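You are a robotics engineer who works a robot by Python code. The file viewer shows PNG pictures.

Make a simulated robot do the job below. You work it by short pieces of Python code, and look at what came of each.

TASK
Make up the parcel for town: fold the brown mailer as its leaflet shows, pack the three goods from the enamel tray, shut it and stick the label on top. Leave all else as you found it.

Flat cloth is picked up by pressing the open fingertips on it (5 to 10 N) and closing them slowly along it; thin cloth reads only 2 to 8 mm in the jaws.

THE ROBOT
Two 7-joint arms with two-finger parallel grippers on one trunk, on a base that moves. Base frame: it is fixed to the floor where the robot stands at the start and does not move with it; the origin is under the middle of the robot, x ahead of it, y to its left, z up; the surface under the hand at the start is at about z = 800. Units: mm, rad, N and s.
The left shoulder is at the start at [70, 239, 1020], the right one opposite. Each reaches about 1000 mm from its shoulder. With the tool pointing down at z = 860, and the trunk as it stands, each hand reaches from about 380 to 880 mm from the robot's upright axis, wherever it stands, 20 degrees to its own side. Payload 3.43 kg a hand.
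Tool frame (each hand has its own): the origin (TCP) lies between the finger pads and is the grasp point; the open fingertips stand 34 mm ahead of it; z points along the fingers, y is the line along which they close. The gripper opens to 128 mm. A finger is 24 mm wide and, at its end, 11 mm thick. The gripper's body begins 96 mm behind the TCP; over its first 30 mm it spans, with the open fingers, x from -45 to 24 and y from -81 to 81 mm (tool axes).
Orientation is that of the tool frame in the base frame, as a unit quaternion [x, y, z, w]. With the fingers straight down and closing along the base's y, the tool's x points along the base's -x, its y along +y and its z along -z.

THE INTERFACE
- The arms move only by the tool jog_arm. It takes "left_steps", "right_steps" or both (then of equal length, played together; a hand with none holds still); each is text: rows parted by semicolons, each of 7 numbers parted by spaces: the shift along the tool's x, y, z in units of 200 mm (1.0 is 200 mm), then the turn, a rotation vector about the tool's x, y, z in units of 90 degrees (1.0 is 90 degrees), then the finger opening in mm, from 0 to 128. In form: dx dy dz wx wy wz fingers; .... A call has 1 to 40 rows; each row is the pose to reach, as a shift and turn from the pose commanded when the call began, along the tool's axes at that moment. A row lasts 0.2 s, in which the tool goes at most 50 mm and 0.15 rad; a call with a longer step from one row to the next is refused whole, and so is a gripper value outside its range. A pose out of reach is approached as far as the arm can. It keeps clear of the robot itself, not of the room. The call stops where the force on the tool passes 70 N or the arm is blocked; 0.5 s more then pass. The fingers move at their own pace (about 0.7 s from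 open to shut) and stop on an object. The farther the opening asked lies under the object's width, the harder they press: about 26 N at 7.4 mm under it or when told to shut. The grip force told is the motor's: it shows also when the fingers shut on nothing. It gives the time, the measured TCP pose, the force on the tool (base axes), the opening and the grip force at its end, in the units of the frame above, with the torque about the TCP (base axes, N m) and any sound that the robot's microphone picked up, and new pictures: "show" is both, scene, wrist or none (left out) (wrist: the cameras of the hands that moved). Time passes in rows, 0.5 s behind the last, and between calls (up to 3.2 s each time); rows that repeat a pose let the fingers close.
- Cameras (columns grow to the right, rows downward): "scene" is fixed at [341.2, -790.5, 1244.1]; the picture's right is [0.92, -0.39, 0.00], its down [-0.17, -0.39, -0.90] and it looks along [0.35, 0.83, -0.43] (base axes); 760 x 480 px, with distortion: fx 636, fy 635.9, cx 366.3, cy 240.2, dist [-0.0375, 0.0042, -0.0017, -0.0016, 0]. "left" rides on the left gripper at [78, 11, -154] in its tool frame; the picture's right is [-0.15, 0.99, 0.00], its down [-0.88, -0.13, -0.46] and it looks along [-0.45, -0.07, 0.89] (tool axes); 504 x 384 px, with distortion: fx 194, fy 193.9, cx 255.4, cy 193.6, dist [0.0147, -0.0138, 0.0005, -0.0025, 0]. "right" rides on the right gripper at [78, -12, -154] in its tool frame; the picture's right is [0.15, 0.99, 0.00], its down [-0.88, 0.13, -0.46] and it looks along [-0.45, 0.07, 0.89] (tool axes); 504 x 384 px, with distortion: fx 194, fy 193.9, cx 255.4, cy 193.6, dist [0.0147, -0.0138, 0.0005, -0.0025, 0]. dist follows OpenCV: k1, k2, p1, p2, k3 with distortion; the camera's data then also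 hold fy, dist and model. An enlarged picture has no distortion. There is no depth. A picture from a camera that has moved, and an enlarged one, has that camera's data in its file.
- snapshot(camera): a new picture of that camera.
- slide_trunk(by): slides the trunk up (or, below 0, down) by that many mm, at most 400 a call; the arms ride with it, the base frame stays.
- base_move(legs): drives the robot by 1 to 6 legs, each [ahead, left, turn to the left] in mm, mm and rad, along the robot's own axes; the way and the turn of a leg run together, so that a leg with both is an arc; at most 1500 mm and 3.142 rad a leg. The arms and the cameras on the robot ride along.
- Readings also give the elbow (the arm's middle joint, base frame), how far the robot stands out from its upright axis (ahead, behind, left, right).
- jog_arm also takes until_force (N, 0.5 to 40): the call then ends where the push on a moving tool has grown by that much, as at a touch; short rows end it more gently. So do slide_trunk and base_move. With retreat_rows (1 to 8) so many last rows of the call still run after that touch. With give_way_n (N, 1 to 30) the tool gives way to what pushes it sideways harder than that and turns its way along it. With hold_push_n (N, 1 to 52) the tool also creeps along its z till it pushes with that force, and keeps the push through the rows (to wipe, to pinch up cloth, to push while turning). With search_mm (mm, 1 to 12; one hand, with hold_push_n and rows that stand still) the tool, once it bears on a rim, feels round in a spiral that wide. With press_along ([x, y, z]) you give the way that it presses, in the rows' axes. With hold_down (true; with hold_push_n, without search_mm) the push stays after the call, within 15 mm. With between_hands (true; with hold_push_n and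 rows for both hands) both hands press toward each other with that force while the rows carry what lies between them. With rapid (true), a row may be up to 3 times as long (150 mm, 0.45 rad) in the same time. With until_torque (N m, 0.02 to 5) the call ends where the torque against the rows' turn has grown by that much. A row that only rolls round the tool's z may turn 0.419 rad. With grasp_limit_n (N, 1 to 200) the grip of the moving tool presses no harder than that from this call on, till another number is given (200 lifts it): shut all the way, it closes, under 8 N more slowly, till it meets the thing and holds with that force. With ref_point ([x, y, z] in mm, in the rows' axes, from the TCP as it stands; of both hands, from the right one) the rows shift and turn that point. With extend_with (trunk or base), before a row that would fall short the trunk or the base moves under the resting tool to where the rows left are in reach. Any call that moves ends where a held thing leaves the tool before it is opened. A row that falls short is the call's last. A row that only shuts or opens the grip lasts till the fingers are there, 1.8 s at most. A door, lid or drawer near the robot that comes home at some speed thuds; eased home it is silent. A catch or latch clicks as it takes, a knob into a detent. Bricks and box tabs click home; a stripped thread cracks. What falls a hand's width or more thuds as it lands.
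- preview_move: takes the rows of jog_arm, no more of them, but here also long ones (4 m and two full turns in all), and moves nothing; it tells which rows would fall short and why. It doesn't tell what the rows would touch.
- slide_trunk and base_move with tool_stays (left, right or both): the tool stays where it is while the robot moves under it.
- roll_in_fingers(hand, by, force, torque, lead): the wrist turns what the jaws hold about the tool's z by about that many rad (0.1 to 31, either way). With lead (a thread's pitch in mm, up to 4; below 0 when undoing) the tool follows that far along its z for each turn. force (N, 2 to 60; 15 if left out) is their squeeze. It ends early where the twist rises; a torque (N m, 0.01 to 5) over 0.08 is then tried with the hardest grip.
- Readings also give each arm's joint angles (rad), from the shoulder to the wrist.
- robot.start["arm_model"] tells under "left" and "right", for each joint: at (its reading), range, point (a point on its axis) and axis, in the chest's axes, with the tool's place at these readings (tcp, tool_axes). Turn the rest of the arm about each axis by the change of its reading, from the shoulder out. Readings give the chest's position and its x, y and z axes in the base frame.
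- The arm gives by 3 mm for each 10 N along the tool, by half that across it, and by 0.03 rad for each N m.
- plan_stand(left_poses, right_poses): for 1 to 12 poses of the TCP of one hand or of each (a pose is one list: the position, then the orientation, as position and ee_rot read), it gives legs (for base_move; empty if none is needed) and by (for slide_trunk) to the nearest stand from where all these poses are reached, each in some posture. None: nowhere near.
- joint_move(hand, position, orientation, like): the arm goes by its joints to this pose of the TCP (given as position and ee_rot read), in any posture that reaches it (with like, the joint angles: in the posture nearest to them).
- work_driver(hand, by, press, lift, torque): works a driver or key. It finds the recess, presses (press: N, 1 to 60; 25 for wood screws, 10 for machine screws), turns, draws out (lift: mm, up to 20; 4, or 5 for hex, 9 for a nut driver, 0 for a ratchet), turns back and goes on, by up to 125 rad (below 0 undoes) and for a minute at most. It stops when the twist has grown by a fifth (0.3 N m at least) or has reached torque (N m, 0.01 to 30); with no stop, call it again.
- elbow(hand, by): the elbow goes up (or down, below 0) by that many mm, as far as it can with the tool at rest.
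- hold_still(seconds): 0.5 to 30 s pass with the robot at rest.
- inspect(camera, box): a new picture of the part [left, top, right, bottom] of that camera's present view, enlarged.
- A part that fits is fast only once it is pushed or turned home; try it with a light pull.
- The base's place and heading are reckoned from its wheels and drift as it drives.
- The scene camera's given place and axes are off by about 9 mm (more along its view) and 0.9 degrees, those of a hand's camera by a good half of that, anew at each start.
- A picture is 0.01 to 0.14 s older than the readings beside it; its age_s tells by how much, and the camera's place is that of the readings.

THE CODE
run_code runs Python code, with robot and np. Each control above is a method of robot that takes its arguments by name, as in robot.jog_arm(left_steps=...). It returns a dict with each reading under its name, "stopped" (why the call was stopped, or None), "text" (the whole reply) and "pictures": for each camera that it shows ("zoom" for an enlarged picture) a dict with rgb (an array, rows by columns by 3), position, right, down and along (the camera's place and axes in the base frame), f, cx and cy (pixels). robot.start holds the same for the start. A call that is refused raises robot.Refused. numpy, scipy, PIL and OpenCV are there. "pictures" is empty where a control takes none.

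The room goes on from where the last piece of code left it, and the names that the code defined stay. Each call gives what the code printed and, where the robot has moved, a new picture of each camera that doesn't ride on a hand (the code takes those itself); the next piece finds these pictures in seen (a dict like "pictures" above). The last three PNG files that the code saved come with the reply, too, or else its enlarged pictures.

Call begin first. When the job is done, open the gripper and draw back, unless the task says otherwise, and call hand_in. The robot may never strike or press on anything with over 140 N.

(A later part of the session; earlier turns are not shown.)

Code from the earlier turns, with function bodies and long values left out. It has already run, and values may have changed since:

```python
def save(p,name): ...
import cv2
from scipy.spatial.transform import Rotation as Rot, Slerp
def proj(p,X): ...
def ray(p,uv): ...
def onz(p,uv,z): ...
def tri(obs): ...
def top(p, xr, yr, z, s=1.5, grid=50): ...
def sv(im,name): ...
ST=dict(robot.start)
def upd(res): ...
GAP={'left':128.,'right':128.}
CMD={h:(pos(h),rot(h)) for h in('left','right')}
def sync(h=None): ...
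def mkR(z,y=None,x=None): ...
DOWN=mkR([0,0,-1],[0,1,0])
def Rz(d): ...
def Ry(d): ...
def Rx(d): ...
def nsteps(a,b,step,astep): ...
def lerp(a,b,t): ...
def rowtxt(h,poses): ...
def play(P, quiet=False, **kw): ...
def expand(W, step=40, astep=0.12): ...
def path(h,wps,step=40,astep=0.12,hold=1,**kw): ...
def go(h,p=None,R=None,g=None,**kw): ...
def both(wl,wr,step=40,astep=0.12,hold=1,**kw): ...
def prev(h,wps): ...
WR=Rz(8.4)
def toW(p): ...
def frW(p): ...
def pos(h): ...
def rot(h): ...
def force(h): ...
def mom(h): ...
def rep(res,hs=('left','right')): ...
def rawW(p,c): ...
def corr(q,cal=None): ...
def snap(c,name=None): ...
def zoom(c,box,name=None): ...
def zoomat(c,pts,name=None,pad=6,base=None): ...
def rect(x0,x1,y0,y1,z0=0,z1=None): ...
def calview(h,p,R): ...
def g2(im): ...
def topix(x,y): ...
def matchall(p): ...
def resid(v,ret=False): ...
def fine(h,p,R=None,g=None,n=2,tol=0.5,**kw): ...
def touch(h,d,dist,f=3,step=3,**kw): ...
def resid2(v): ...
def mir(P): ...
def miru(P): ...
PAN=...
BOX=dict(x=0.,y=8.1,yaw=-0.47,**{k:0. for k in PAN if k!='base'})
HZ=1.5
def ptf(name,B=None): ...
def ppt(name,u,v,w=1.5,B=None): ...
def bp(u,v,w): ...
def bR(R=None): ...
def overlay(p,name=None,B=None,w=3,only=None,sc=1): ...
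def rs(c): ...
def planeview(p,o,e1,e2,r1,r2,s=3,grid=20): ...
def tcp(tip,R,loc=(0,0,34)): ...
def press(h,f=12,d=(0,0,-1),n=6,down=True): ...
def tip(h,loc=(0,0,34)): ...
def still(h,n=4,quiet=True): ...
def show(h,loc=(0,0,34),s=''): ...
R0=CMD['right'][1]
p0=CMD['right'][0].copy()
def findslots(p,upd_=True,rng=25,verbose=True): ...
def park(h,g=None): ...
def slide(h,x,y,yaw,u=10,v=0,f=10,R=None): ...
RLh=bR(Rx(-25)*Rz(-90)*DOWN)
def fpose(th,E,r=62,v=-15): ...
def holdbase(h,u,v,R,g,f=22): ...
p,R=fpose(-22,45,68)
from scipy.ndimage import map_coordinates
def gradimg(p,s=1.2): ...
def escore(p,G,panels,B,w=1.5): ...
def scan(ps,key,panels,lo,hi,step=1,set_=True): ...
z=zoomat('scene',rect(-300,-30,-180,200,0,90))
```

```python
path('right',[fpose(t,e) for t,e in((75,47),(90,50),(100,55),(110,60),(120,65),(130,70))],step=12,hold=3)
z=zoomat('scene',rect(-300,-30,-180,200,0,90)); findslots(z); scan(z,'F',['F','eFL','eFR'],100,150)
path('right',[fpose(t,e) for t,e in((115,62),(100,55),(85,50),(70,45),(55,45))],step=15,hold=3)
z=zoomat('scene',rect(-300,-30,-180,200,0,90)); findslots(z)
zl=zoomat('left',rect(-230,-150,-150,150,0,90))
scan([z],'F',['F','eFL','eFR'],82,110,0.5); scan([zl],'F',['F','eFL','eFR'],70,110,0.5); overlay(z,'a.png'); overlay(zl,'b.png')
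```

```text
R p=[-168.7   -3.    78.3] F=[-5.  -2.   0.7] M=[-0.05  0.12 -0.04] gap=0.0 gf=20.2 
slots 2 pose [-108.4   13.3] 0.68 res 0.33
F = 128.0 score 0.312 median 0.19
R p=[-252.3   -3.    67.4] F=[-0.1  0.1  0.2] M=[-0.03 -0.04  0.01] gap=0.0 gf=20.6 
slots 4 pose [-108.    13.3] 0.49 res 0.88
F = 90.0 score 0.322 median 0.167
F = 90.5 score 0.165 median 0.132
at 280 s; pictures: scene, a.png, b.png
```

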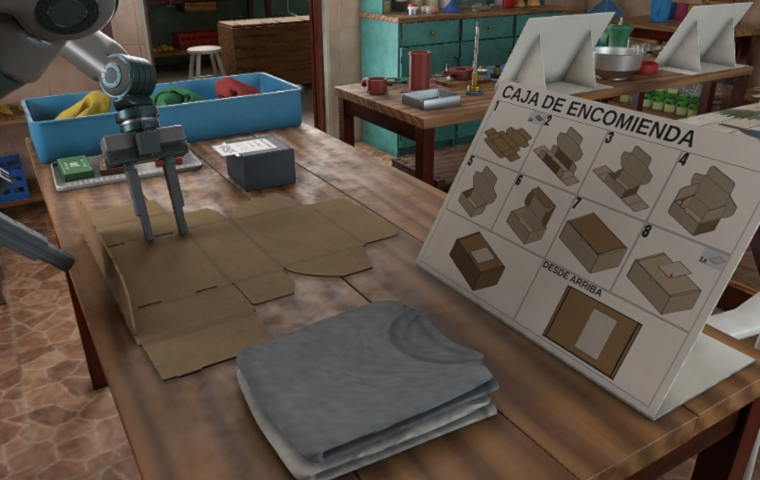

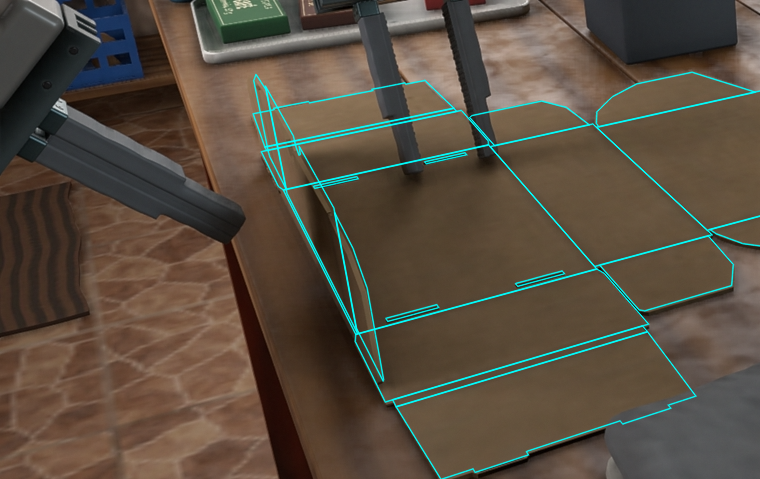

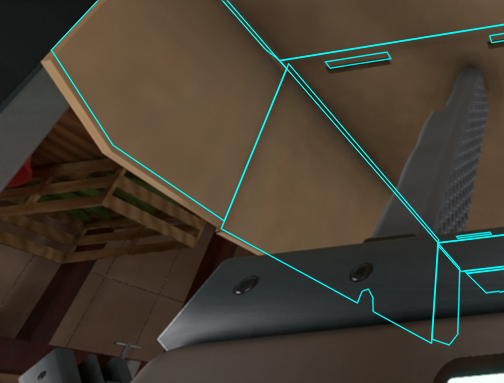

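```python
from matplotlib.path import Path as MPath
def samp(P,d=5):
    P=np.array(P,float); lo=P.min(0);hi=P.max(0)
    G=np.stack(np.meshgrid(np.arange(lo[0],hi[0],d),np.arange(lo[1],hi[1],d)),-1).reshape(-1,2)
    G=G[MPath(P).contains_points(G)]
    E=np.concatenate([np.linspace(P[i],P[(i+1)%len(P)],max(2,int(np.linalg.norm(P[i]-P[(i+1)%len(P)])/3))) for i in range(len(P))])
    Q=np.r_[G,E]; return np.c_[Q,np.full(len(Q),1.5)]
SAMP={k:samp(PAN[k][3]) for k in PAN}
def handboxes(h,g):
    cy=11 if h=='left' else -11
    return {'tip+':((-12,g/2,-8),(12,g/2+11,34)),'tip-':((-12,-g/2-11,-8),(12,-g/2,34)),
    'fing+':((-13,g/2,-96),(13,g/2+17,-8)),'fing-':((-13,-g/2-17,-96),(13,-g/2,-8)),
    'body':((-45,-67,-147),(25,67,-94)),'neck':((-36,-36,-200),(36,36,-147)),'wrist':((-45,-45,-280),(45,45,-200)),'cam':((25,cy-24,-195),(102,cy+24,-135))}
def boxpts(x0,x1,y0,y1,z1,d=12):
    xs=np.linspace(x0,x1,int((x1-x0)/d)+2); ys=np.linspace(y0,y1,int((y1-y0)/d)+2)
    return np.array([[x,y,z] for x in xs for y in ys for z in(z1,z1/2)])
OBST={'shirts':boxpts(-115,175,-545,-322,55),'holder':boxpts(100,240,245,350,85),
'leaflet':np.array([[230+0.42*z,y,z] for y in np.arange(-620,-185,12) for z in np.arange(0,360,12)])}
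def clear(h,p,R,g,B=None,thr=12,skip=(),pr=True,tag=''):
    pts={k:(lambda T:T[0].apply(SAMP[k])+T[1])(ptf(k,B)) for k in PAN}; pts.update(OBST); out={}
    for k,X in pts.items():
        if k in skip: continue
        L=R.inv().apply(X-p)
        for n,(lo,hi) in handboxes(h,g).items():
            q=np.maximum(np.array(lo)-L,L-np.array(hi)); d=(np.linalg.norm(np.maximum(q,0),axis=1)+np.minimum(q.max(1),0)).min()-(1.5 if k in PAN else 0)
            if d<thr: out[n+'/'+k]=round(float(d),1)
    for n,(lo,hi) in handboxes(h,g).items():
        C=R.apply([[a,b,c] for a in(lo[0],hi[0]) for b in(lo[1],hi[1]) for c in(lo[2],hi[2])])+p
        C=C[C[:,0]>-232]
        if len(C) and C[:,2].min()<thr: out[n+'/table']=round(float(C[:,2].min()),1)
    if pr: print(tag,out)
    return out
BOX['F']=89.5
sync()
go('left',pos('left')+[0,0,100],quiet=True); park('left',0)
Rp=bR(Rz(90)*DOWN)
path('right',[(pos('right')+[-20,0,90],None,40),(bp(-76,-40,160),Rp,40)],quiet=True)
fine('right',bp(-76,-40,130),Rp,40); fine('right',bp(-76,-40,80),Rp,40)
go('right',None,None,0,grasp_limit_n=12,hold=3)
p0,R0=CMD['right']; c=np.array([BOX['x'],BOX['y'],0]); dy=-BOX['yaw']
go('right',Rz(dy).apply(p0-c)+[-186,25,0.5],Rz(dy)*R0,0,step=10,hold=2)
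go('right',None,None,40,hold=2)
go('right',CMD['right'][0]+[0,0,80],quiet=True)
BOX.update(x=-186,y=25,yaw=0)
z=zoomat('scene',rect(-280,100,-270,300,0,90)); findslots(z); scan(z,'F',['F','eFL','eFR'],82,110,0.5); overlay(z,'a.png')
```

```text
Traceback (most recent call last):
  File "code31", line 2, in <module>
    from matplotlib.path import Path as MPath
ModuleNotFoundError: No module named 'matplotlib'
at 280 s; pictures: none, as the robot has not moved
```

```python
def samp(P,d=5):
    P=np.array(P,float); lo=P.min(0);hi=P.max(0)
    G=np.stack(np.meshgrid(np.arange(lo[0],hi[0],d),np.arange(lo[1],hi[1],d)),-1).reshape(-1,2)
    G=G[[cv2.pointPolygonTest(P.astype(np.float32),(float(a),float(b)),False)>=0 for a,b in G]]
    E=np.concatenate([np.linspace(P[i],P[(i+1)%len(P)],max(2,int(np.linalg.norm(P[i]-P[(i+1)%len(P)])/3))) for i in range(len(P))])
    Q=np.r_[G,E]; return np.c_[Q,np.full(len(Q),1.5)]
SAMP={k:samp(PAN[k][3]) for k in PAN}
def handboxes(h,g):
    cy=11 if h=='left' else -11
    return {'tip+':((-12,g/2,-8),(12,g/2+11,34)),'tip-':((-12,-g/2-11,-8),(12,-g/2,34)),
    'fing+':((-13,g/2,-96),(13,g/2+17,-8)),'fing-':((-13,-g/2-17,-96),(13,-g/2,-8)),
    'body':((-45,-67,-147),(25,67,-94)),'neck':((-36,-36,-200),(36,36,-147)),'wrist':((-45,-45,-280),(45,45,-200)),'cam':((25,cy-24,-195),(102,cy+24,-135))}
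def boxpts(x0,x1,y0,y1,z1,d=12):
    xs=np.linspace(x0,x1,int((x1-x0)/d)+2); ys=np.linspace(y0,y1,int((y1-y0)/d)+2)
    return np.array([[x,y,z] for x in xs for y in ys for z in(z1,z1/2)])
OBST={'shirts':boxpts(-115,175,-545,-322,55),'holder':boxpts(100,240,245,350,85),
'leaflet':np.array([[230+0.42*z,y,z] for y in np.arange(-620,-185,12) for z in np.arange(0,360,12)])}
def clear(h,p,R,g,B=None,thr=12,skip=(),pr=True,tag=''):
    pts={k:(lambda T:T[0].apply(SAMP[k])+T[1])(ptf(k,B)) for k in PAN}; pts.update(OBST); out={}
    for k,X in pts.items():
        if k in skip: continue
        L=R.inv().apply(X-p)
        for n,(lo,hi) in handboxes(h,g).items():
            q=np.maximum(np.array(lo)-L,L-np.array(hi)); d=(np.linalg.norm(np.maximum(q,0),axis=1)+np.minimum(q.max(1),0)).min()-(1.5 if k in PAN else 0)
            if d<thr: out[n+'/'+k]=round(float(d),1)
    for n,(lo,hi) in handboxes(h,g).items():
        C=R.apply([[a,b,c] for a in(lo[0],hi[0]) for b in(lo[1],hi[1]) for c in(lo[2],hi[2])])+p
        C=C[C[:,0]>-232]
        if len(C) and C[:,2].min()<thr: out[n+'/table']=round(float(C[:,2].min()),1)
    if pr: print(tag,out)
    return out
BOX['F']=89.5
sync()
go('left',pos('left')+[0,0,100],quiet=True); park('left',0)
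Rp=bR(Rz(90)*DOWN)
path('right',[(pos('right')+[-20,0,90],None,40),(bp(-76,-40,160),Rp,40)],quiet=True)
fine('right',bp(-76,-40,130),Rp,40); fine('right',bp(-76,-40,80),Rp,40)
go('right',None,None,0,grasp_limit_n=12,hold=3)
p0,R0=CMD['right']; c=np.array([BOX['x'],BOX['y'],0]); dy=-BOX['yaw']
go('right',Rz(dy).apply(p0-c)+[-186,25,0.5],Rz(dy)*R0,0,step=10,hold=2)
go('right',None,None,40,hold=2)
go('right',CMD['right'][0]+[0,0,80],quiet=True)
BOX.update(x=-186,y=25,yaw=0)
z=zoomat('scene',rect(-280,100,-270,300,0,90)); findslots(z); scan(z,'F',['F','eFL','eFR'],82,110,0.5); overlay(z,'a.png')
```

```text
R p=[-183.2  -27.4   79.2] F=[-0.1  0.3  0.5] M=[0.03 0.04 0.05] gap=2.8 gf=13.2 
R p=[-263.3  -14.8   81. ] F=[ 0.7 -0.6 -0.1] M=[-0.12 -0.09 -0.1 ] gap=2.9 gf=13.3 
R p=[-262.7  -16.4   81.2] F=[ 0.2  0.1 -0.2] M=[ 0.02  0.02 -0.01] gap=39.9 gf=0.1 
slots 4 pose [-186.9   26.6] 0.46 res 0.46
F = 90.5 score 0.45 median 0.23
at 300 s; pictures: scene, a.png
```

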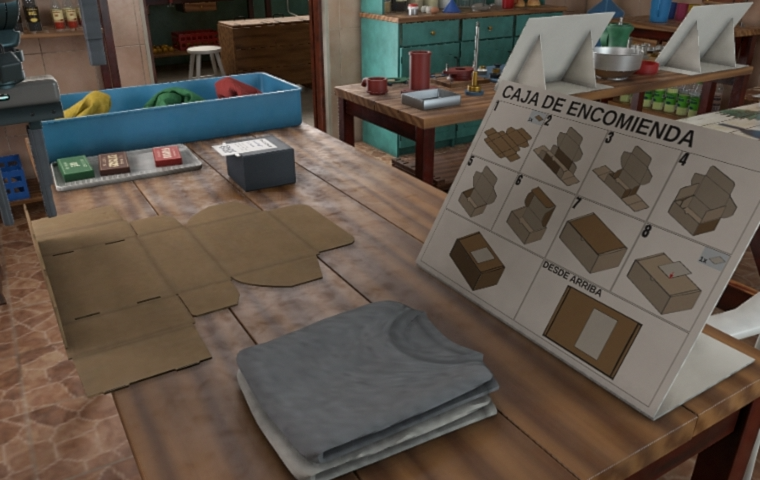

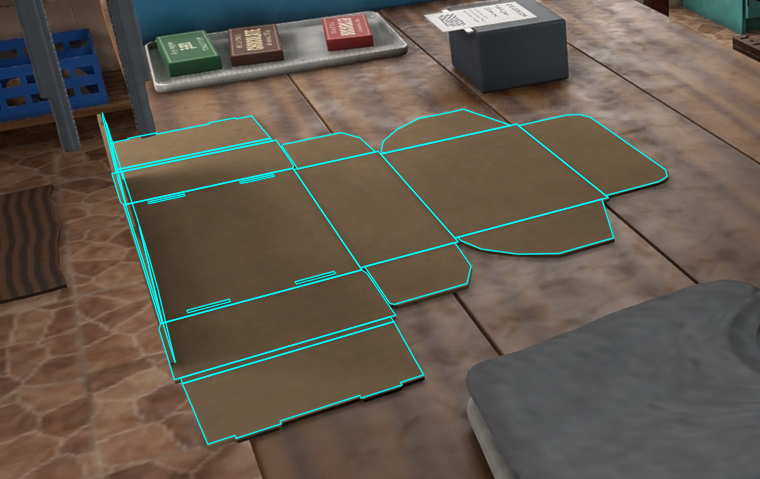

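```python
def ptf(name,B=None):
    B=B or BOX
    par,h,ax,_=PAN[name]
    if par is None:
        R,t=Rz(B['yaw']),np.array([B['x'],B['y'],0.])
        if B.get('tilt',0):
            Q=Ry(B['tilt']); c=np.array([76,0,HZ]); return R*Q,t+R.apply(c-Q.apply(c))
        return R,t
    R,t=ptf(par,B); c=np.array([h[0],h[1],HZ]); Q=Rot.from_rotvec(np.array(ax,float)*np.radians(B[name]))
    return R*Q, t+R.apply(c-Q.apply(c))
def bp(u,v,w): return Rz(BOX['yaw']).apply([u,v,w])+[BOX['x'],BOX['y'],0]
RLb=bR(Rx(-45)*Rz(-90)*DOWN)
pL=tcp(bp(130,80,3),RLb,(-12,0,34))
for T in(0,40,60,75,80): clear('left',pL,RLb,34,{**BOX,'tilt':T,'B':T},thr=25,tag=T)
def bpose(th,E,r=130,v=0):
    R=bR(Ry(-(90-E))*Rz(90)*DOWN); a=np.radians(th)
    q=bp(76-r*np.cos(a)-1.5*np.sin(a),v,1.5+r*np.sin(a)-1.5*np.cos(a))
    return tcp(q,R,(0,-11,34)),R
seq=[(-10,45,137),(0,45,135),(15,45,132),(30,45,130),(45,45,130),(60,45,130),(75,45,130)]
for t,e,r in seq: clear('right',*bpose(t,e,r),0,{**BOX,'tilt':max(t,0),'B':max(t,0)},thr=25,tag=t)
prev('left',[(pL+[0,0,120],RLb),(pL,RLb)])
p,R=bpose(*seq[0])
prev('right',[(p+[-45,0,130],R),(p+[-40,0,0],R)]+[bpose(*s) for s in seq])
```

```text
0 {'tip-/base': 24.5, 'fing-/base': 24.1, 'tip+/B': -5.5, 'tip-/B': -5.5, 'fing+/B': 16.8, 'fing-/B': 16.8, 'tip+/eBL': 0.3, 'tip-/eBL': 0.3, 'fing+/eBL': 12.0, 'fing-/eBL': 12.2, 'tip+/lid': 0.5, 'fing+/lid': 22.5, 'tip+/wL': 2.5, 'fing+/wL': 12.5, 'tip-/sL': 24.6, 'fing-/sL': 21.0, 'tip+/table': -14.0, 'tip-/table': -14.0, 'fing+/table': 15.0, 'fing-/table': 15.0}
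40 {'tip-/base': 24.5, 'fing-/base': 24.1, 'tip+/B': -5.5, 'tip-/B': -5.5, 'fing+/B': 16.8, 'fing-/B': 16.8, 'tip+/eBL': 0.3, 'tip-/eBL': 0.3, 'fing+/eBL': 12.0, 'fing-/eBL': 12.2, 'tip+/lid': 0.5, 'fing+/lid': 22.5, 'tip+/wL': 2.5, 'fing+/wL': 12.5, 'tip-/sL': 24.9, 'fing-/sL': 22.2, 'tip+/table': -14.0, 'tip-/table': -14.0, 'fing+/table': 15.0, 'fing-/table': 15.0}
60 {'tip-/base': 24.5, 'fing-/base': 24.0, 'tip+/B': -5.5, 'tip-/B': -5.5, 'fing+/B': 16.8, 'fing-/B': 16.8, 'body/eFL': 11.2, 'tip+/eBL': 0.3, 'tip-/eBL': 0.3, 'fing+/eBL': 12.0, 'fing-/eBL': 12.2, 'tip+/lid': 0.5, 'fing+/lid': 22.5, 'tip+/wL': 2.5, 'fing+/wL': 12.5, 'tip-/sL': 24.9, 'fing-/sL': 22.7, 'body/sL': 20.3, 'body/tL': 20.8, 'body/iL': 23.8, 'tip+/table': -14.0, 'tip-/table': -14.0, 'fing+/table': 15.0, 'fing-/table': 15.0}
75 {'tip-/base': 24.5, 'fing-/base': 22.7, 'tip+/B': -5.5, 'tip-/B': -5.5, 'fing+/B': 16.8, 'fing-/B': 16.8, 'body/eFL': -0.2, 'neck/eFL': 12.6, 'tip+/eBL': 0.3, 'tip-/eBL': 0.3, 'fing+/eBL': 12.0, 'fing-/eBL': 12.2, 'tip+/lid': 0.5, 'fing+/lid': 22.5, 'tip+/wL': 2.5, 'fing+/wL': 12.5, 'tip-/sL': 24.9, 'fing-/sL': 21.4, 'body/sL': 3.5, 'body/tL': 4.2, 'body/iL': 6.2, 'tip+/table': -14.0, 'tip-/table': -14.0, 'fing+/table': 15.0, 'fing-/table': 15.0}
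80 {'tip-/base': 24.5, 'fing-/base': 21.7, 'tip+/B': -5.5, 'tip-/B': -5.5, 'fing+/B': 16.8, 'fing-/B': 16.8, 'body/eFL': -1.6, 'neck/eFL': 9.6, 'tip+/eBL': 0.3, 'tip-/eBL': 0.3, 'fing+/eBL': 12.0, 'fing-/eBL': 12.2, 'tip+/lid': 0.5, 'fing+/lid': 22.5, 'tip+/wL': 2.5, 'fing+/wL': 12.5, 'tip-/sL': 24.9, 'fing-/sL': 20.6, 'body/sL': -1.7, 'body/tL': -1.8, 'body/iL': -0.6, 'tip+/table': -14.0, 'tip-/table': -14.0, 'fing+/table': 15.0, 'fing-/table': 15.0}
-10 {'tip+/base': 15.1, 'tip-/base': 4.1, 'fing+/base': 18.9, 'fing-/base': 10.4, 'tip+/F': 15.1, 'tip-/F': 4.1, 'fing+/F': 18.9, 'fing-/F': 6.7}
0 {'tip+/base': -1.5, 'tip-/base': -5.4, 'tip+/F': -1.5, 'tip-/F': -6.0, 'fing+/F': 19.2, 'fing-/F': 7.4}
15 {'tip+/base': 0.8, 'tip-/base': -6.3, 'fing+/base': 22.5, 'fing-/base': 22.4, 'tip+/F': 0.8, 'tip-/F': -6.7, 'fing+/F': 20.5, 'fing-/F': 12.1}
30 {'tip+/base': 5.3, 'tip-/base': -5.7, 'fing+/base': 20.0, 'fing-/base': 18.9, 'tip+/F': 5.3, 'tip-/F': -5.7, 'fing+/F': 20.0, 'fing-/F': 15.7}
45 {'tip+/base': 11.0, 'tip-/base': 0.0, 'fing+/base': 22.1, 'fing-/base': 18.5, 'tip+/F': 11.0, 'tip-/F': 0.0, 'fing+/F': 22.1, 'fing-/F': 18.5}
60 {'tip+/base': 10.6, 'tip-/base': 0.5, 'fing-/base': 19.7, 'tip+/F': 16.6, 'tip-/F': 5.6, 'fing-/F': 19.7}
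75 {'tip+/base': 9.8, 'tip-/base': 0.8, 'fing-/base': 23.0, 'tip+/F': 21.8, 'tip-/F': 10.8, 'fing-/F': 23.0}
every row is in reach
every row is in reach
at 300 s; pictures: scene
```

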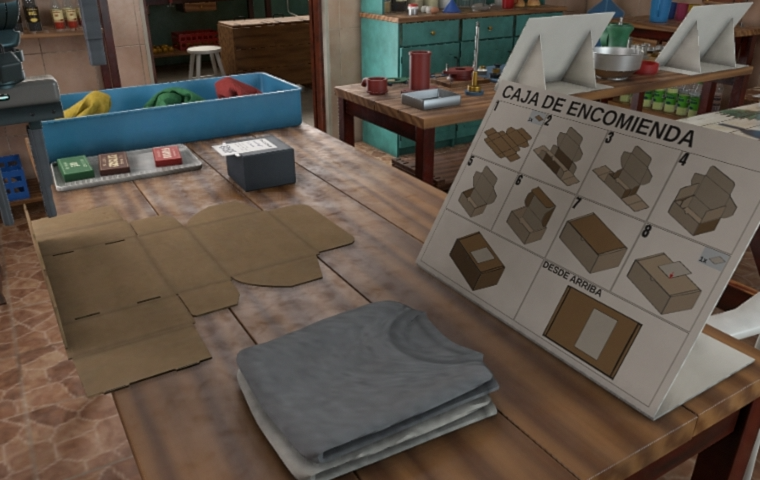

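```python
def lowloc(R): return (12*np.sign(-R.apply([1,0,0])[2]),0,34)
RLb=bR(Rz(-25)*Rx(-48)*Rz(-90)*DOWN)
pL=tcp(bp(128,75,3),RLb,lowloc(RLb))
for T in(0,75,80): clear('left',pL,RLb,34,{**BOX,'tilt':T,'B':T},thr=18,tag=T)
r=prev('left',[(pL+[0,0,120],RLb),(pL,RLb)])
assert 'every row' in r['text']
def holdat(h,q,R,g,f=22):
    sync(h); p=tcp(q,R,lowloc(R))
    fine(h,p+[0,0,10],R,g)
    touch(h,[0,0,-1],17,3,2,quiet=True)
    press(h,f)
sync()
go('left',pL+[0,0,130],RLb,34,quiet=True)
holdat('left',bp(128,75,3),RLb,34,24)
p,R=bpose(*seq[0])
path('right',[(p+[-60,0,170],None,0),(p+[-45,0,130],R,0),(p+[-40,0,0],R,0)],quiet=True)
fine('right',p,R,0,step=20)
path('right',[bpose(*s) for s in seq[1:5]],step=10,hold=3)
z=zoomat('scene',rect(-280,100,-270,300,0,160)); overlay(z,'a.png',{**BOX,'tilt':45,'B':45})
```

```text
0 {'tip+/B': 0.1, 'tip-/B': 0.0, 'tip+/lid': 5.1, 'tip+/table': 3.0, 'tip-/table': 3.0}
75 {'tip+/B': 0.1, 'tip-/B': 0.0, 'body/eFL': 4.8, 'tip+/lid': 5.1, 'tip+/table': 3.0, 'tip-/table': 3.0}
80 {'tip+/B': 0.1, 'tip-/B': 0.0, 'body/eFL': -3.7, 'tip+/lid': 5.1, 'tip+/table': 3.0, 'tip-/table': 3.0}
every row is in reach
L p=[-51.6 119.6  35.2] F=[0.4 0.2 1.1] M=[-0.02  0.03 -0.03] gap=34.0 gf=0.0  STOPPED:stopped in row 8 (left hand): the force on the tool changed by as much as was asked; the commanded pose now lies on the row's line, as far along as the tool got | stopped in row 8 (left hand): the force on the tool changed by as much as was asked; the commanded pose now lies on the row's line, as far along as the tool got
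L p=[-49.4 120.4  33.5] F=[-0.9 -0.4 22.1] M=[-0.38  0.23 -0.01] gap=34.0 gf=0.1 
R p=[-236.    24.2  107.5] F=[-3.   0.2 -0.3] M=[ 0.02 -0.01  0.02] gap=0.0 gf=0.0
at 320 s; pictures: scene, a.png
```

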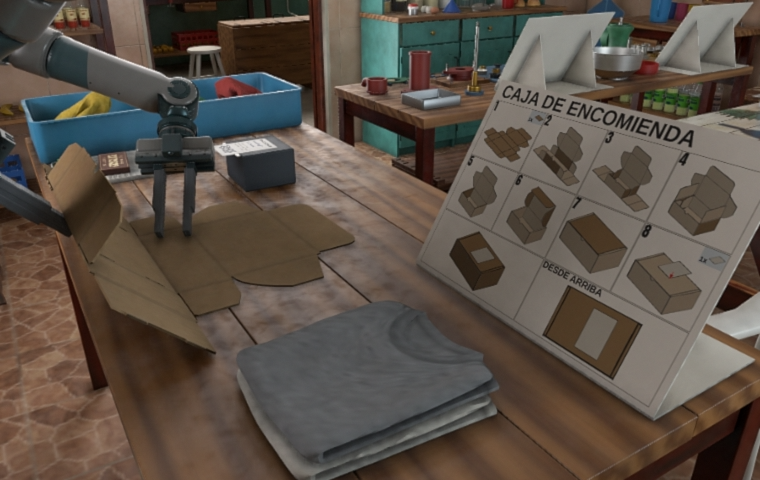

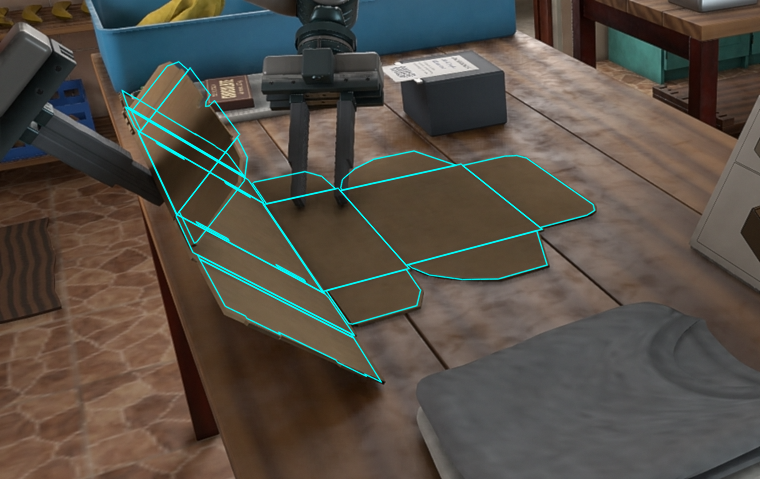

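```python
path('right',[bpose(t,45,130) for t in(55,65,73)],step=10,hold=3); print(force('left'))
z=zoomat('scene',rect(-280,100,-270,300,0,180)); overlay(z,'a.png',{**BOX,'tilt':73,'B':73})
path('right',[bpose(t,45,130) for t in(60,45,30,18)],step=12,hold=3)
z=zoomat('scene',rect(-280,100,-270,300,0,180)); scan(z,'tilt',['F','eFL','eFR','iR','sR'],20,60); BOX['B']=BOX['tilt']; overlay(z,'b.png')
```

```text
R p=[-182.6   27.3  139.8] F=[-2.2 -0.9 -0.2] M=[-0.06  0.02 -0.04] gap=0.0 gf=0.0 
[-0.414 -0.748 23.4  ]
R p=[-267.5   24.3   54.3] F=[-0.4  0.4 -0.7] M=[ 0.    0.01 -0.02] gap=0.0 gf=0.1 
tilt = 36.0 score 0.426 median 0.227
at 326 s; pictures: scene, a.png, b.png
```

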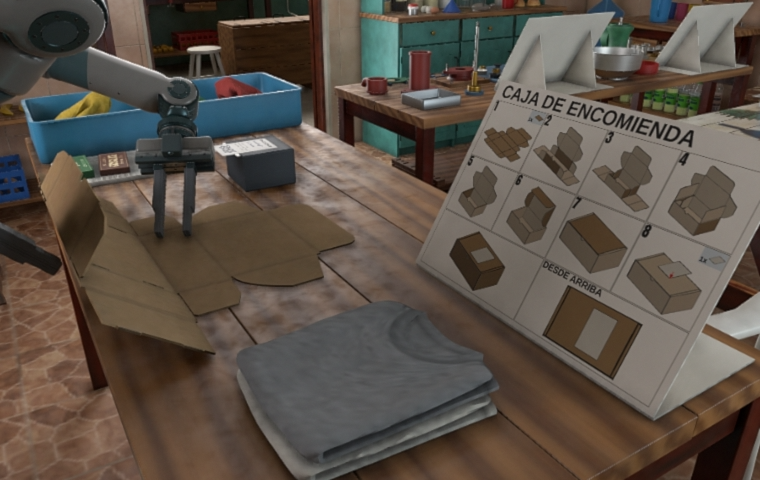

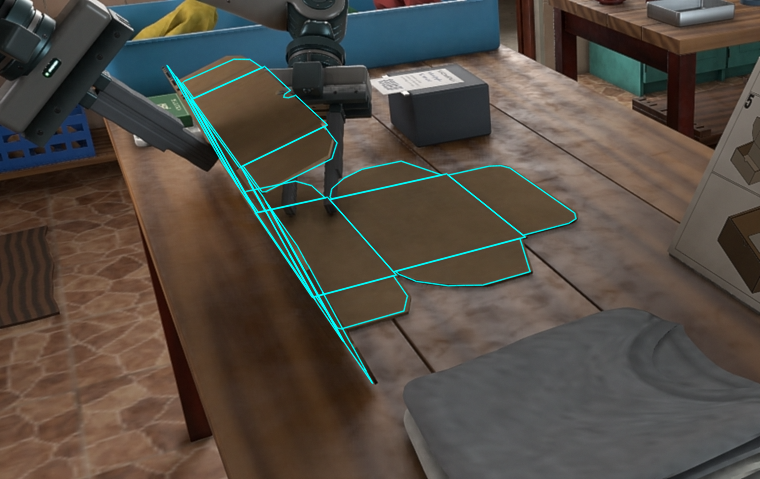

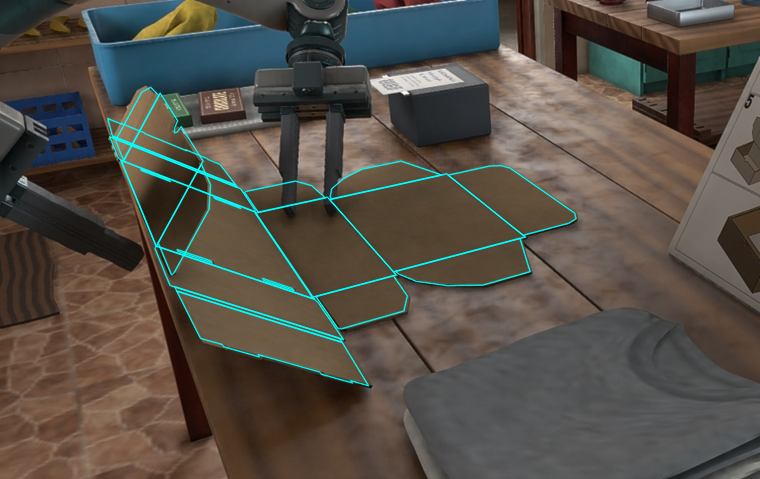

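```python
B0={**BOX,'tilt':0}
for lean,u in((30,0),(35,10),(40,20),(45,30),(45,35)):
    R=bR(Ry(-lean)*DOWN); p=tcp(bp(u,0,3),R,lowloc(R))
    for th in(115,128):
        o=clear('left',p,R,128,{**B0,'B':th},thr=15,skip=('base',),pr=False); print(lean,u,th,{k:v for k,v in o.items() if 'table' not in k})
def backpose(th,al,be,r=70,v=-50,roll=0):
    a=np.radians(th); rr=np.array([np.cos(a),0,np.sin(a)]); n=np.array([np.sin(a),0,-np.cos(a)])
    al,be=np.radians(al),np.radians(be)
    ax=np.cos(al)*(np.cos(be)*np.array([0,-1,0])+np.sin(be)*rr)+np.sin(al)*n
    R=bR(mkR(-ax,x=n)*Rz(roll)); nW=Rz(BOX['yaw']).apply(n)
    q=bp(76,v,1.5)+Rz(BOX['yaw']).apply(rr*r+n*1.5)
    C=np.array([[a,b,34] for a in(-12,12) for b in(-11,11)]); d=R.apply(C)@nW
    return q-R.apply([0,0,34])-nW*d.min(),R
for th,al,be,r,v in((36,25,45,130,-60),(50,25,45,100,-60),(60,28,40,75,-50),(75,28,40,72,-50),(90,28,40,72,-50),(110,28,30,72,-50),(128,28,30,72,-50)):
    p,R=backpose(th,al,be,r,v); clear('right',p,R,0,{**B0,'B':th},thr=12,tag=(th,np.round(p-R.apply([0,0,236]))))
```

```text
30 0 115 {}
30 0 128 {'fing+/lid': 14.6, 'fing-/lid': 14.6, 'body/lid': -21.1, 'neck/lid': -11.4, 'body/tuck': 8.4, 'neck/tuck': -19.8, 'wrist/tuck': -33.7}
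35 10 115 {'body/F': 13.4}
35 10 128 {'body/F': 13.4, 'body/lid': -16.0, 'neck/lid': -8.5, 'body/tuck': 10.6, 'neck/tuck': -10.0, 'wrist/tuck': -21.4}
40 20 115 {'body/F': 6.3}
40 20 128 {'body/F': 6.3, 'body/lid': -10.3, 'neck/lid': 0.1, 'body/tuck': 12.7, 'neck/tuck': 0.5, 'wrist/tuck': -6.9}
45 30 115 {'fing+/F': 13.9, 'fing-/F': 13.9, 'body/F': 1.6}
45 30 128 {'fing+/F': 13.9, 'fing-/F': 13.9, 'body/F': 1.6, 'tip+/B': 10.2, 'tip-/B': 10.2, 'fing+/B': 14.1, 'fing-/B': 14.1, 'body/lid': -6.4, 'neck/lid': 8.3, 'body/tuck': 14.9, 'neck/tuck': 10.3, 'wrist/tuck': 5.9}
45 35 115 {'body/F': 5.1, 'tip+/B': 12.6, 'tip-/B': 12.6}
45 35 128 {'body/F': 5.1, 'tip+/B': 6.1, 'tip-/B': 6.1, 'fing+/B': 10.2, 'fing-/B': 10.2, 'fing+/lid': 11.7, 'fing-/lid': 11.7, 'body/lid': -10.0, 'neck/lid': 4.5, 'neck/tuck': 6.8, 'wrist/tuck': 2.0}
(36, array([ 219., -203.,   66.])) {'wrist/leaflet': -19.0, 'body/table': 10.2, 'wrist/table': 4.8, 'cam/table': -36.0}
(50, array([ 174., -204.,  120.])) {'cam/table': 8.2}
(60, array([ 139., -203.,  122.])) {}
(75, array([  99., -204.,  179.])) {}
(90, array([  46., -204.,  227.])) {}
(110, array([ -29., -229.,  234.])) {}
(128, array([-105., -229.,  247.])) {}
at 326 s; pictures: none, as the robot has not moved
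```

```python
AM=robot.start['arm_model']
def chestW(dx=0,dy=0,dz=0):
    return toW(ST['chest position'])+[dx,dy,dz], WR.inv()*Rot.from_matrix(np.array(ST['chest axes']).T)
def rodr(a,t):
    K=np.array([[0,-a[2],a[1]],[a[2],0,-a[0]],[-a[1],a[0],0]]); return np.eye(3)+np.sin(t)*K+(1-np.cos(t))*K@K
def fk(h,q):
    m=AM[h]; R=np.eye(3); t=np.zeros(3); pts=[];axs=[]
    for i in range(7):
        a=np.array(m['axis'][i]); a=a/np.linalg.norm(a); c=np.array(m['point'][i])
        pts.append(R@c+t); axs.append(R@a)
        Q=rodr(a,q[i]-m['at'][i]); t=t+R@(c-Q@c); R=R@Q
    return R@np.array(m['tcp'])+t, R@np.array(m['tool_axes']).T, np.array(pts), np.array(axs)
def ik(h,p,R,q0=None,ch=None,it=60):
    cp,cR=ch or chestW(); pc=cR.inv().apply(p-cp); Rc=(cR.inv()*R).as_matrix()
    rg=np.array(AM[h]['range']); q=np.array(q0 if q0 is not None else ST[h+'_joint angles'],float); mid=rg.mean(1); half=(rg[:,1]-rg[:,0])/2
    for k in range(it):
        P,M,pts,axs=fk(h,q); e=np.r_[(pc-P)/300,Rot.from_matrix(Rc@M.T).as_rotvec()]
        J=np.r_[np.cross(axs,P-pts).T/300,axs.T]
        Ji=J.T@np.linalg.inv(J@J.T+1e-3*np.eye(6)); x=(q-mid)/half
        dq=Ji@e+(np.eye(7)-Ji@J)@(-0.25*x**7*(k<it-10)); dq*=min(1,0.3/max(np.abs(dq).max(),1e-9))
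        q=np.clip(q+dq,rg[:,0]+0.02,rg[:,1]-0.02)
    P,M,pts,_=fk(h,q); err=np.linalg.norm(P-pc)+300*Rot.from_matrix(Rc@M.T).magnitude()
    return q,err,cR.apply(pts[3])+cp
def reach(h,poses,ch=None,q0=None,pr=True):
    q=q0; rg=np.array(AM[h]['range']); worst=0
    for w in poses:
        q,err,el=ik(h,np.array(w[0],float),w[1],q,ch); mg=np.minimum(q-rg[:,0],rg[:,1]-q); worst=max(worst,err)
        if pr: print('err',round(err,1),'q',np.round(q,2),'minmargin',round(mg.min(),2),'j',mg.argmin()+1,'elbow',np.round(el))
    return worst
P_,M_,_,_=fk('left',ST['left_joint angles']); cp,cR=chestW(); print(cR.apply(P_)+cp,pos('left'),cp)
for roll in(180,90,-90,0):
  print('roll',roll)
  poses=[]
  for th,al,be,r,v in((36,12,30,170,-85),(50,15,30,140,-80),(65,20,28,100,-75),(80,24,28,75,-70),(100,26,28,72,-70),(128,26,28,72,-70)):
    p,R=backpose(th,al,be,r,v,roll); clear('right',p,R,0,{**B0,'B':th},thr=8,tag=(th,np.round(p-R.apply([0,0,236])))); poses.append((p,R))
  reach('right',poses,chestW(80))
```

```text
[-52.813 118.894  37.278] [-49.172 120.172  33.6  ] [-674.865    1.199  503.8  ]
roll 180
(36, array([ 181., -284.,  117.])) {'tip+/lid': 7.1, 'tip-/lid': 7.1}
(50, array([ 136., -277.,  150.])) {}
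(65, array([  90., -270.,  151.])) {}
(80, array([  59., -259.,  166.])) {}
(100, array([   2., -256.,  210.])) {}
(128, array([-108., -257.,  238.])) {}
err 48.1 q [ 1.07  0.11 -1.44  0.13 -0.5   1.96 -2.7 ] minmargin 0.05 j 6 elbow [-152. -257.  302.]
err 451.4 q [ 1.06 -0.38 -1.63  0.05 -0.85  1.99 -2.98] minmargin 0.02 j 4 elbow [-194.  -53.  314.]
err 1833.9 q [-1.   -0.38 -2.55  0.05 -1.95  1.39 -2.98] minmargin 0.02 j 4 elbow [-873.  -61.  316.]
err 1790.5 q [-1.13 -0.38 -2.49  0.05 -1.98  0.98 -2.98] minmargin 0.02 j 4 elbow [-894.  -60.  361.]
err 1771.7 q [-1.13 -0.38 -2.43  0.05 -1.96  0.94 -2.98] minmargin 0.02 j 4 elbow [-893.  -59.  360.]
err 1801.5 q [-1.13 -0.38 -2.41  0.05 -1.99  0.99 -2.98] minmargin 0.02 j 4 elbow [-892.  -58.  360.]
roll 90
(36, array([ 180., -284.,  118.])) {'tip+/lid': 7.1}
(50, array([ 135., -277.,  150.])) {}
(65, array([  89., -270.,  151.])) {'body/wR': 4.1}
(80, array([  58., -259.,  166.])) {}
(100, array([   2., -256.,  210.])) {}
(128, array([-109., -257.,  237.])) {}
err 46.8 q [ 1.09  0.07 -2.42  0.05 -2.72 -1.99 -1.21] minmargin 0.02 j 4 elbow [-162. -251.  283.]
err 1635.6 q [-1.13 -0.38 -2.54  0.05 -2.8  -1.99  2.48] minmargin 0.02 j 4 elbow [-894.  -61.  362.]
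err 1602.8 q [-1.13 -0.38 -2.55  0.05 -2.84 -1.99  2.98] minmargin 0.02 j 4 elbow [-895.  -61.  362.]
err 1617.0 q [-1.13 -0.38 -2.55  0.05 -2.84 -1.99  2.98] minmargin 0.02 j 4 elbow [-895.  -61.  362.]
err 1649.7 q [-1.13 -0.38 -2.55  0.05 -2.84 -1.99  2.98] minmargin 0.02 j 4 elbow [-895.  -61.  362.]
err 1706.5 q [-1.13 -0.38 -2.55  0.05 -2.84 -1.99  2.98] minmargin 0.02 j 4 elbow [-895.  -61.  362.]
roll -90
(36, array([ 180., -284.,  118.])) {'tip-/lid': 7.1}
(50, array([ 135., -277.,  150.])) {}
(65, array([  89., -270.,  151.])) {}
(80, array([  58., -259.,  166.])) {}
(100, array([   2., -256.,  210.])) {}
(128, array([-109., -257.,  237.])) {}
err 437.1 q [ 1.06  0.07 -2.09  0.05 -2.84 -1.99 -2.98] minmargin 0.02 j 4 elbow [-164. -244.  280.]
err 1946.8 q [-1.02 -0.38 -2.54  0.05 -2.83 -1.99 -2.55] minmargin 0.02 j 4 elbow [-877.  -61.  323.]
err 1789.6 q [-1.13 -0.38 -2.55  0.05 -2.84 -1.99  1.36] minmargin 0.02 j 4 elbow [-895.  -61.  362.]
err 1779.3 q [-1.13 -0.38 -2.22  0.05 -2.46 -1.99  2.98] minmargin 0.02 j 4 elbow [-889.  -54.  357.]
err 1333.2 q [ 0.55 -0.38 -1.96  0.05 -2.14 -0.74  2.98] minmargin 0.02 j 4 elbow [-337.  -54.  169.]
err 973.4 q [ 0.01 -0.38 -1.27  0.05 -1.4  -0.95  2.98] minmargin 0.02 j 4 elbow [-516.  -52.  118.]
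roll 0
(36, array([ 181., -284.,  117.])) {'tip+/lid': 7.1, 'tip-/lid': 7.1}
(50, array([ 136., -277.,  150.])) {}
(65, array([  90., -270.,  151.])) {}
(80, array([  59., -259.,  166.])) {}
(100, array([   2., -256.,  210.])) {}
(128, array([-108., -257.,  238.])) {}
err 51.7 q [ 1.21  0.18 -2.4   0.42 -2.77 -1.8  -2.86] minmargin 0.09 j 5 elbow [-142. -298.  330.]
err 29.9 q [ 1.25  0.21 -2.37  0.53 -2.84 -1.7  -2.98] minmargin 0.02 j 5 elbow [-136. -308.  348.]
err 153.3 q [ 1.3   0.33 -2.3   0.87 -2.84 -1.47 -2.98] minmargin 0.02 j 5 elbow [-139. -359.  374.]
err 257.3 q [ 1.33  0.38 -2.26  1.02 -2.84 -1.34 -2.98] minmargin 0.02 j 5 elbow [-141. -379.  387.]
err 388.7 q [ 1.4   0.5  -2.21  1.29 -2.84 -1.1  -2.98] minmargin 0.02 j 5 elbow [-152. -424.  420.]
err 551.0 q [ 1.43  0.68 -2.17  1.67 -2.84 -0.64 -2.98] minmargin 0.02 j 5 elbow [-188. -491.  437.]
at 326 s; pictures: none, as the robot has not moved
```

```python
def P7(p,R): return [float(v) for v in frW(p)]+[float(v) for v in (WR*R).as_quat()]
RLf=bR(Ry(-40)*DOWN); pLf=tcp(bp(20,0,3),RLf,lowloc(RLf))
SEQ=((36,12,30,170,-85),(50,15,30,140,-80),(65,20,28,100,-75),(80,24,28,75,-70),(100,26,28,72,-70),(128,26,28,72,-70))
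for roll in(180,90,0):
    poses=[backpose(*s,roll) for s in SEQ]
    r=robot.plan_stand(left_poses=[P7(pLf,RLf)],right_poses=[P7(*w) for w in poses]); print(roll,r['text'])
def chestat(x,y,yaw,z): return np.array([x,y,z],float),Rz(yaw)
def reachall(h,poses,ch,seeds):
    best=None; rg=np.array(AM[h]['range'])
    for q0 in seeds:
        q=np.array(q0,float); worst=0; mg=9; Q=[]
        for w in poses:
            q,err,el=ik(h,np.array(w[0],float),w[1],q,ch,40); worst=max(worst,err); mg=min(mg,np.minimum(q-rg[:,0],rg[:,1]-q).min()); Q.append(q)
            if worst>5: break
        if worst<=5 and(best is None or mg>best[0]): best=(round(mg,2),Q)
    return best
SR=[[1.8,0.3,-1.3,1.2,-1.5,1.5,a] for a in(-2.2,-0.5,1,2.5)]
SL=[[2.0,0.8,-1.6,1.8,1.8,-1.5,a] for a in(0.6,2,-1)]
for st in((-560,-250,30,420),(-600,-250,35,420),(-560,-150,20,400),(-620,-300,40,450),(-580,-100,20,350)):
    ch=chestat(*st); o=[]
    for roll in(180,90,0):
        b=reachall('right',[backpose(*s,roll) for s in SEQ],ch,SR); o.append(None if b is None else (b[0],np.round(b[1][0],1)))
    b=reachall('left',[(pLf,RLf)],ch,SL); print(st,o,'left',None if b is None else b[0])
```

```text
180 legs: [[300.0, 0.0, 0.0]]
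by: 0.0
90 legs: [[300.0, 0.0, 0.0]]
by: 0.0
0 legs: [[300.0, 0.0, 0.0]]
by: 0.0
(-560, -250, 30, 420) [(np.float64(0.18), array([ 0.7,  0.7, -0.8,  1.3, -0.7,  1.2, -2.2])), (np.float64(0.18), array([ 1. ,  0.8, -1.4,  1.3, -0.3,  1.1,  2.3])), (np.float64(0.18), array([ 0.8,  0.8, -1.1,  1.3, -0.5,  1.1,  0.8]))] left 0.14
(-600, -250, 35, 420) [(np.float64(0.22), array([ 0.7,  0.8, -0.8,  1.2, -0.7,  1.3, -2.2])), (np.float64(0.22), array([ 0.9,  0.9, -1.3,  1.2, -0.3,  1.2,  2.2])), (np.float64(0.22), array([ 0.8,  0.8, -1.1,  1.2, -0.4,  1.2,  0.8]))] left 0.3
(-560, -150, 20, 400) [(np.float64(0.15), array([ 0.7,  0.6, -0.8,  1.2, -0.8,  1.4, -2.1])), (np.float64(0.15), array([ 1.1,  0.7, -1.5,  1.2, -0.3,  1.2,  2.3])), (np.float64(0.15), array([ 0.8,  0.7, -0.9,  1.2, -0.7,  1.4,  1. ]))] left 0.02
(-620, -300, 40, 450) [(np.float64(0.32), array([ 0.6,  0.7, -0.6,  1. , -0.8,  1.4, -2.2])), (np.float64(0.32), array([ 0.8,  0.8, -1.2,  1. , -0.4,  1.2,  2.3])), (np.float64(0.32), array([ 0.7,  0.7, -0.8,  1. , -0.6,  1.3,  0.8]))] left 0.49
(-580, -100, 20, 350) [(np.float64(0.12), array([ 0.9,  0.8, -0.9,  1.3, -0.6,  1.4, -2.1])), (np.float64(0.11), array([ 1.1,  0.8, -1.4,  1.3, -0.3,  1.3,  2.4])), (np.float64(0.12), array([ 1. ,  0.8, -1.2,  1.3, -0.4,  1.4,  0.9]))] left 0.04
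at 326 s; pictures: scene
```

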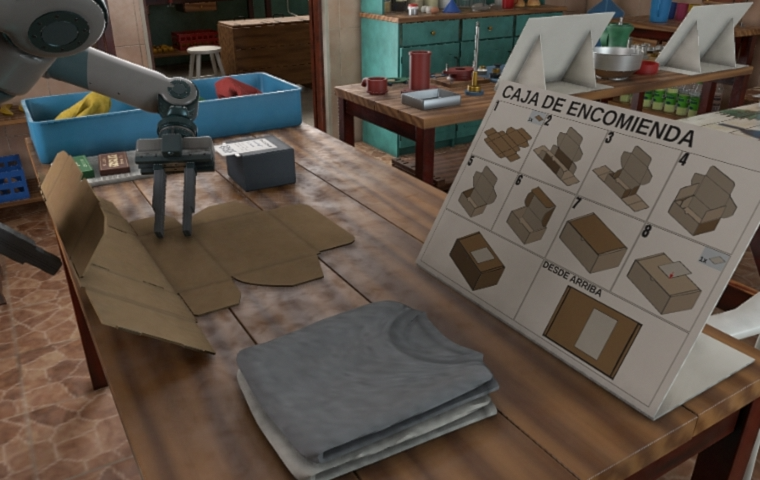

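```python
sync()
go('left',pos('left')+[0,0,12],step=5,quiet=True)
go('left',pos('left')+[30,70,120],step=25,quiet=True)
path('right',[(pos('right')+[-30,-20,130],None,0),([-300,-330,300],DOWN,128)],quiet=True)
snap('right','a.png')
z=zoomat('scene',rect(-280,100,-270,300,0,180)); scan(z,'tilt',['F','eFL','eFR','iR','sR'],-1,60); overlay(z,'b.png')
```

```text
tilt = 36.0 score 0.421 median 0.208
at 331 s; pictures: scene, a.png, b.png
```

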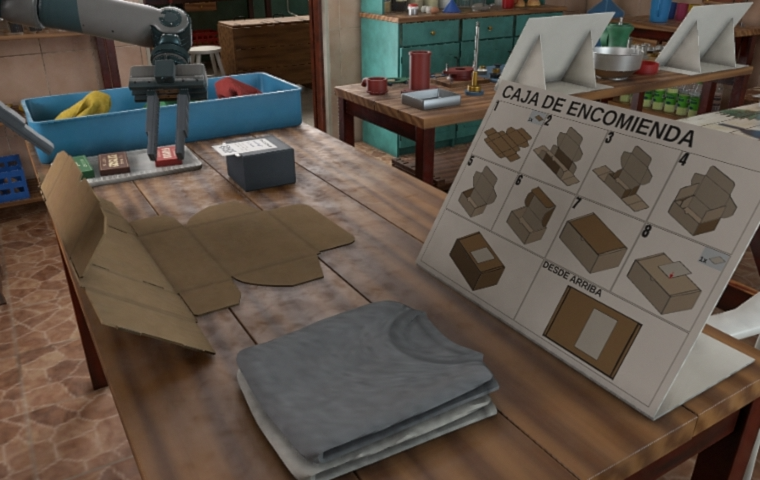

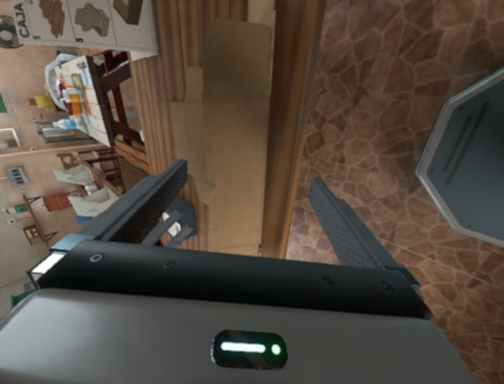

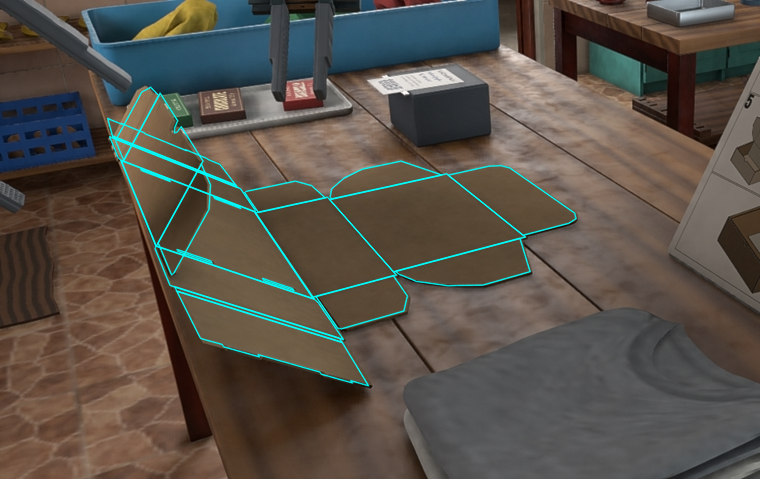

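```python
class Short(Exception): pass
def play(P,quiet=False,check=True,**kw):
    n=len(next(iter(P.values()))); res=None
    for i in range(0,n,40):
        a={h+'_steps':rowtxt(h,P[h][i:i+40]) for h in P}
        if check and any(np.linalg.norm(w[0]-CMD[h][0])>15 or (w[1].inv()*CMD[h][1]).magnitude()>0.06 for h in P for w in P[h][i:i+40]):
            t=robot.preview_move(**a)['text']
            if 'every row is in reach' not in t: raise Short(t)
        res=upd(robot.jog_arm(**a,**kw)); off=False
        for h in P:
            p,R,g=P[h][i:i+40][-1]; GAP[h]=g
            bad=np.linalg.norm(p-pos(h))>12 or (R.inv()*rot(h)).magnitude()>0.08
            if res['stopped'] or 'hold_push_n' in kw or 'give_way_n' in kw or bad: sync(h)
            else: CMD[h]=(p,R)
            off|=bad
        soft=any(k in kw for k in('until_force','until_torque','hold_push_n','give_way_n'))
        if (res['stopped'] or off) and not soft:
            rep(res,list(P)); raise Short('stopped or off: '+str(res['stopped']))
        if res['stopped']: break
    if not quiet: rep(res,list(P))
    return res
def rep(res,hs=('left','right')):
    s=''
    for h in hs:
        s+=f"{h[0].upper()} p={np.round(pos(h),1)} F={np.round(force(h),1)} M={np.round(mom(h),2)} gap={ST[h+'_finger_gap']} gf={ST[h+'_gripper_force']} "
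    for line in res['text'].split('\n'):
        key=line.split(':')[0]
        if not(key.startswith('left_') or key.startswith('right_') or 'joints allow' in key or key in('clock','trunk travel left (down, up)','robot x, y, heading','stands out','chest position','chest axes')): s+=' | '+line[:200]
    print(s)
sync(); print(pos('right'),rot('right').apply([0,0,1]),ST['right_joint angles'],toW(ST['right_elbow']))
R=rot('right')
for wps in ([([-300,-100,230],Ry(-15)*Rz(90)*DOWN),([-200,-300,280],DOWN)],[([-330,-30,240],R),([-250,-100,260],Rz(90)*DOWN),([-200,-300,280],DOWN)]):
    prev('right',wps)
```

```text
[-294.671  -12.387  192.   ] [ 0.669 -0.035 -0.743] [1.623, -0.148, -2.182, 2.512, -2.309, 1.874, -1.854] [-188.92  -154.661  510.5  ]
right hand would fall short: row 1, 2 (row 1: joint 4 at its end (1 is at the shoulder); short by 94.0 mm and 0.471 rad; another posture of the arm reaches the last pose; with extend_with the robot looks for a place from which the rows are in reach)
right hand would fall short: row 1, 2, 3 (row 1: joint 4 at its end (1 is at the shoulder); short by 60.0 mm and 0.0 rad; another posture of the arm reaches the last pose; with extend_with the robot looks for a place from which the rows are in reach)
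at 331 s; pictures: scene
```

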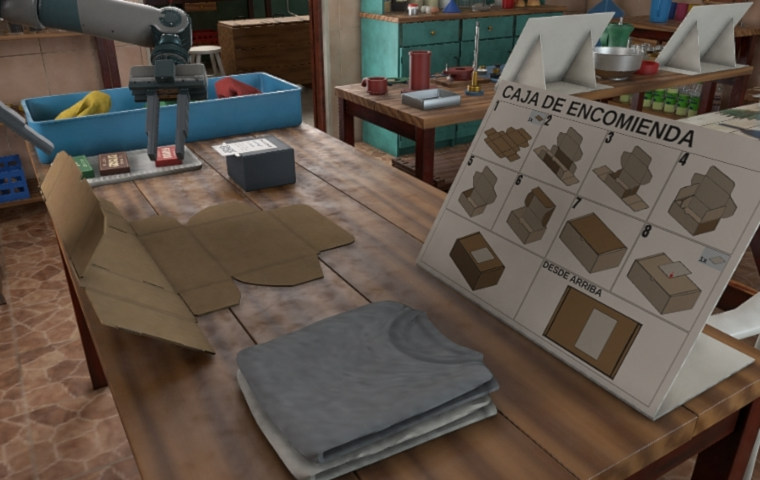

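```python
go('right',None,None,0,quiet=True,hold=3)
path('right',[([-275,-12,215],Ry(-15)*Rz(90)*DOWN,0),([-240,-20,260],Rz(90)*DOWN,0),([-200,-300,280],Rz(20)*DOWN,0),([-230,-400,280],DOWN,128)])
snap('right','a.png')
print(ST['right_joint angles'],toW(ST['right_elbow']))
```

```text
R p=[-234.7 -401.1  279.6] F=[-0.2 -0.5 -0.8] M=[ 0.03 -0.02 -0.03] gap=127.9 gf=0.0 
[2.063, 1.278, -2.105, 2.236, -1.503, 1.44, -2.229] [-471.559 -642.102  560.7  ]
at 343 s; pictures: scene, a.png
```

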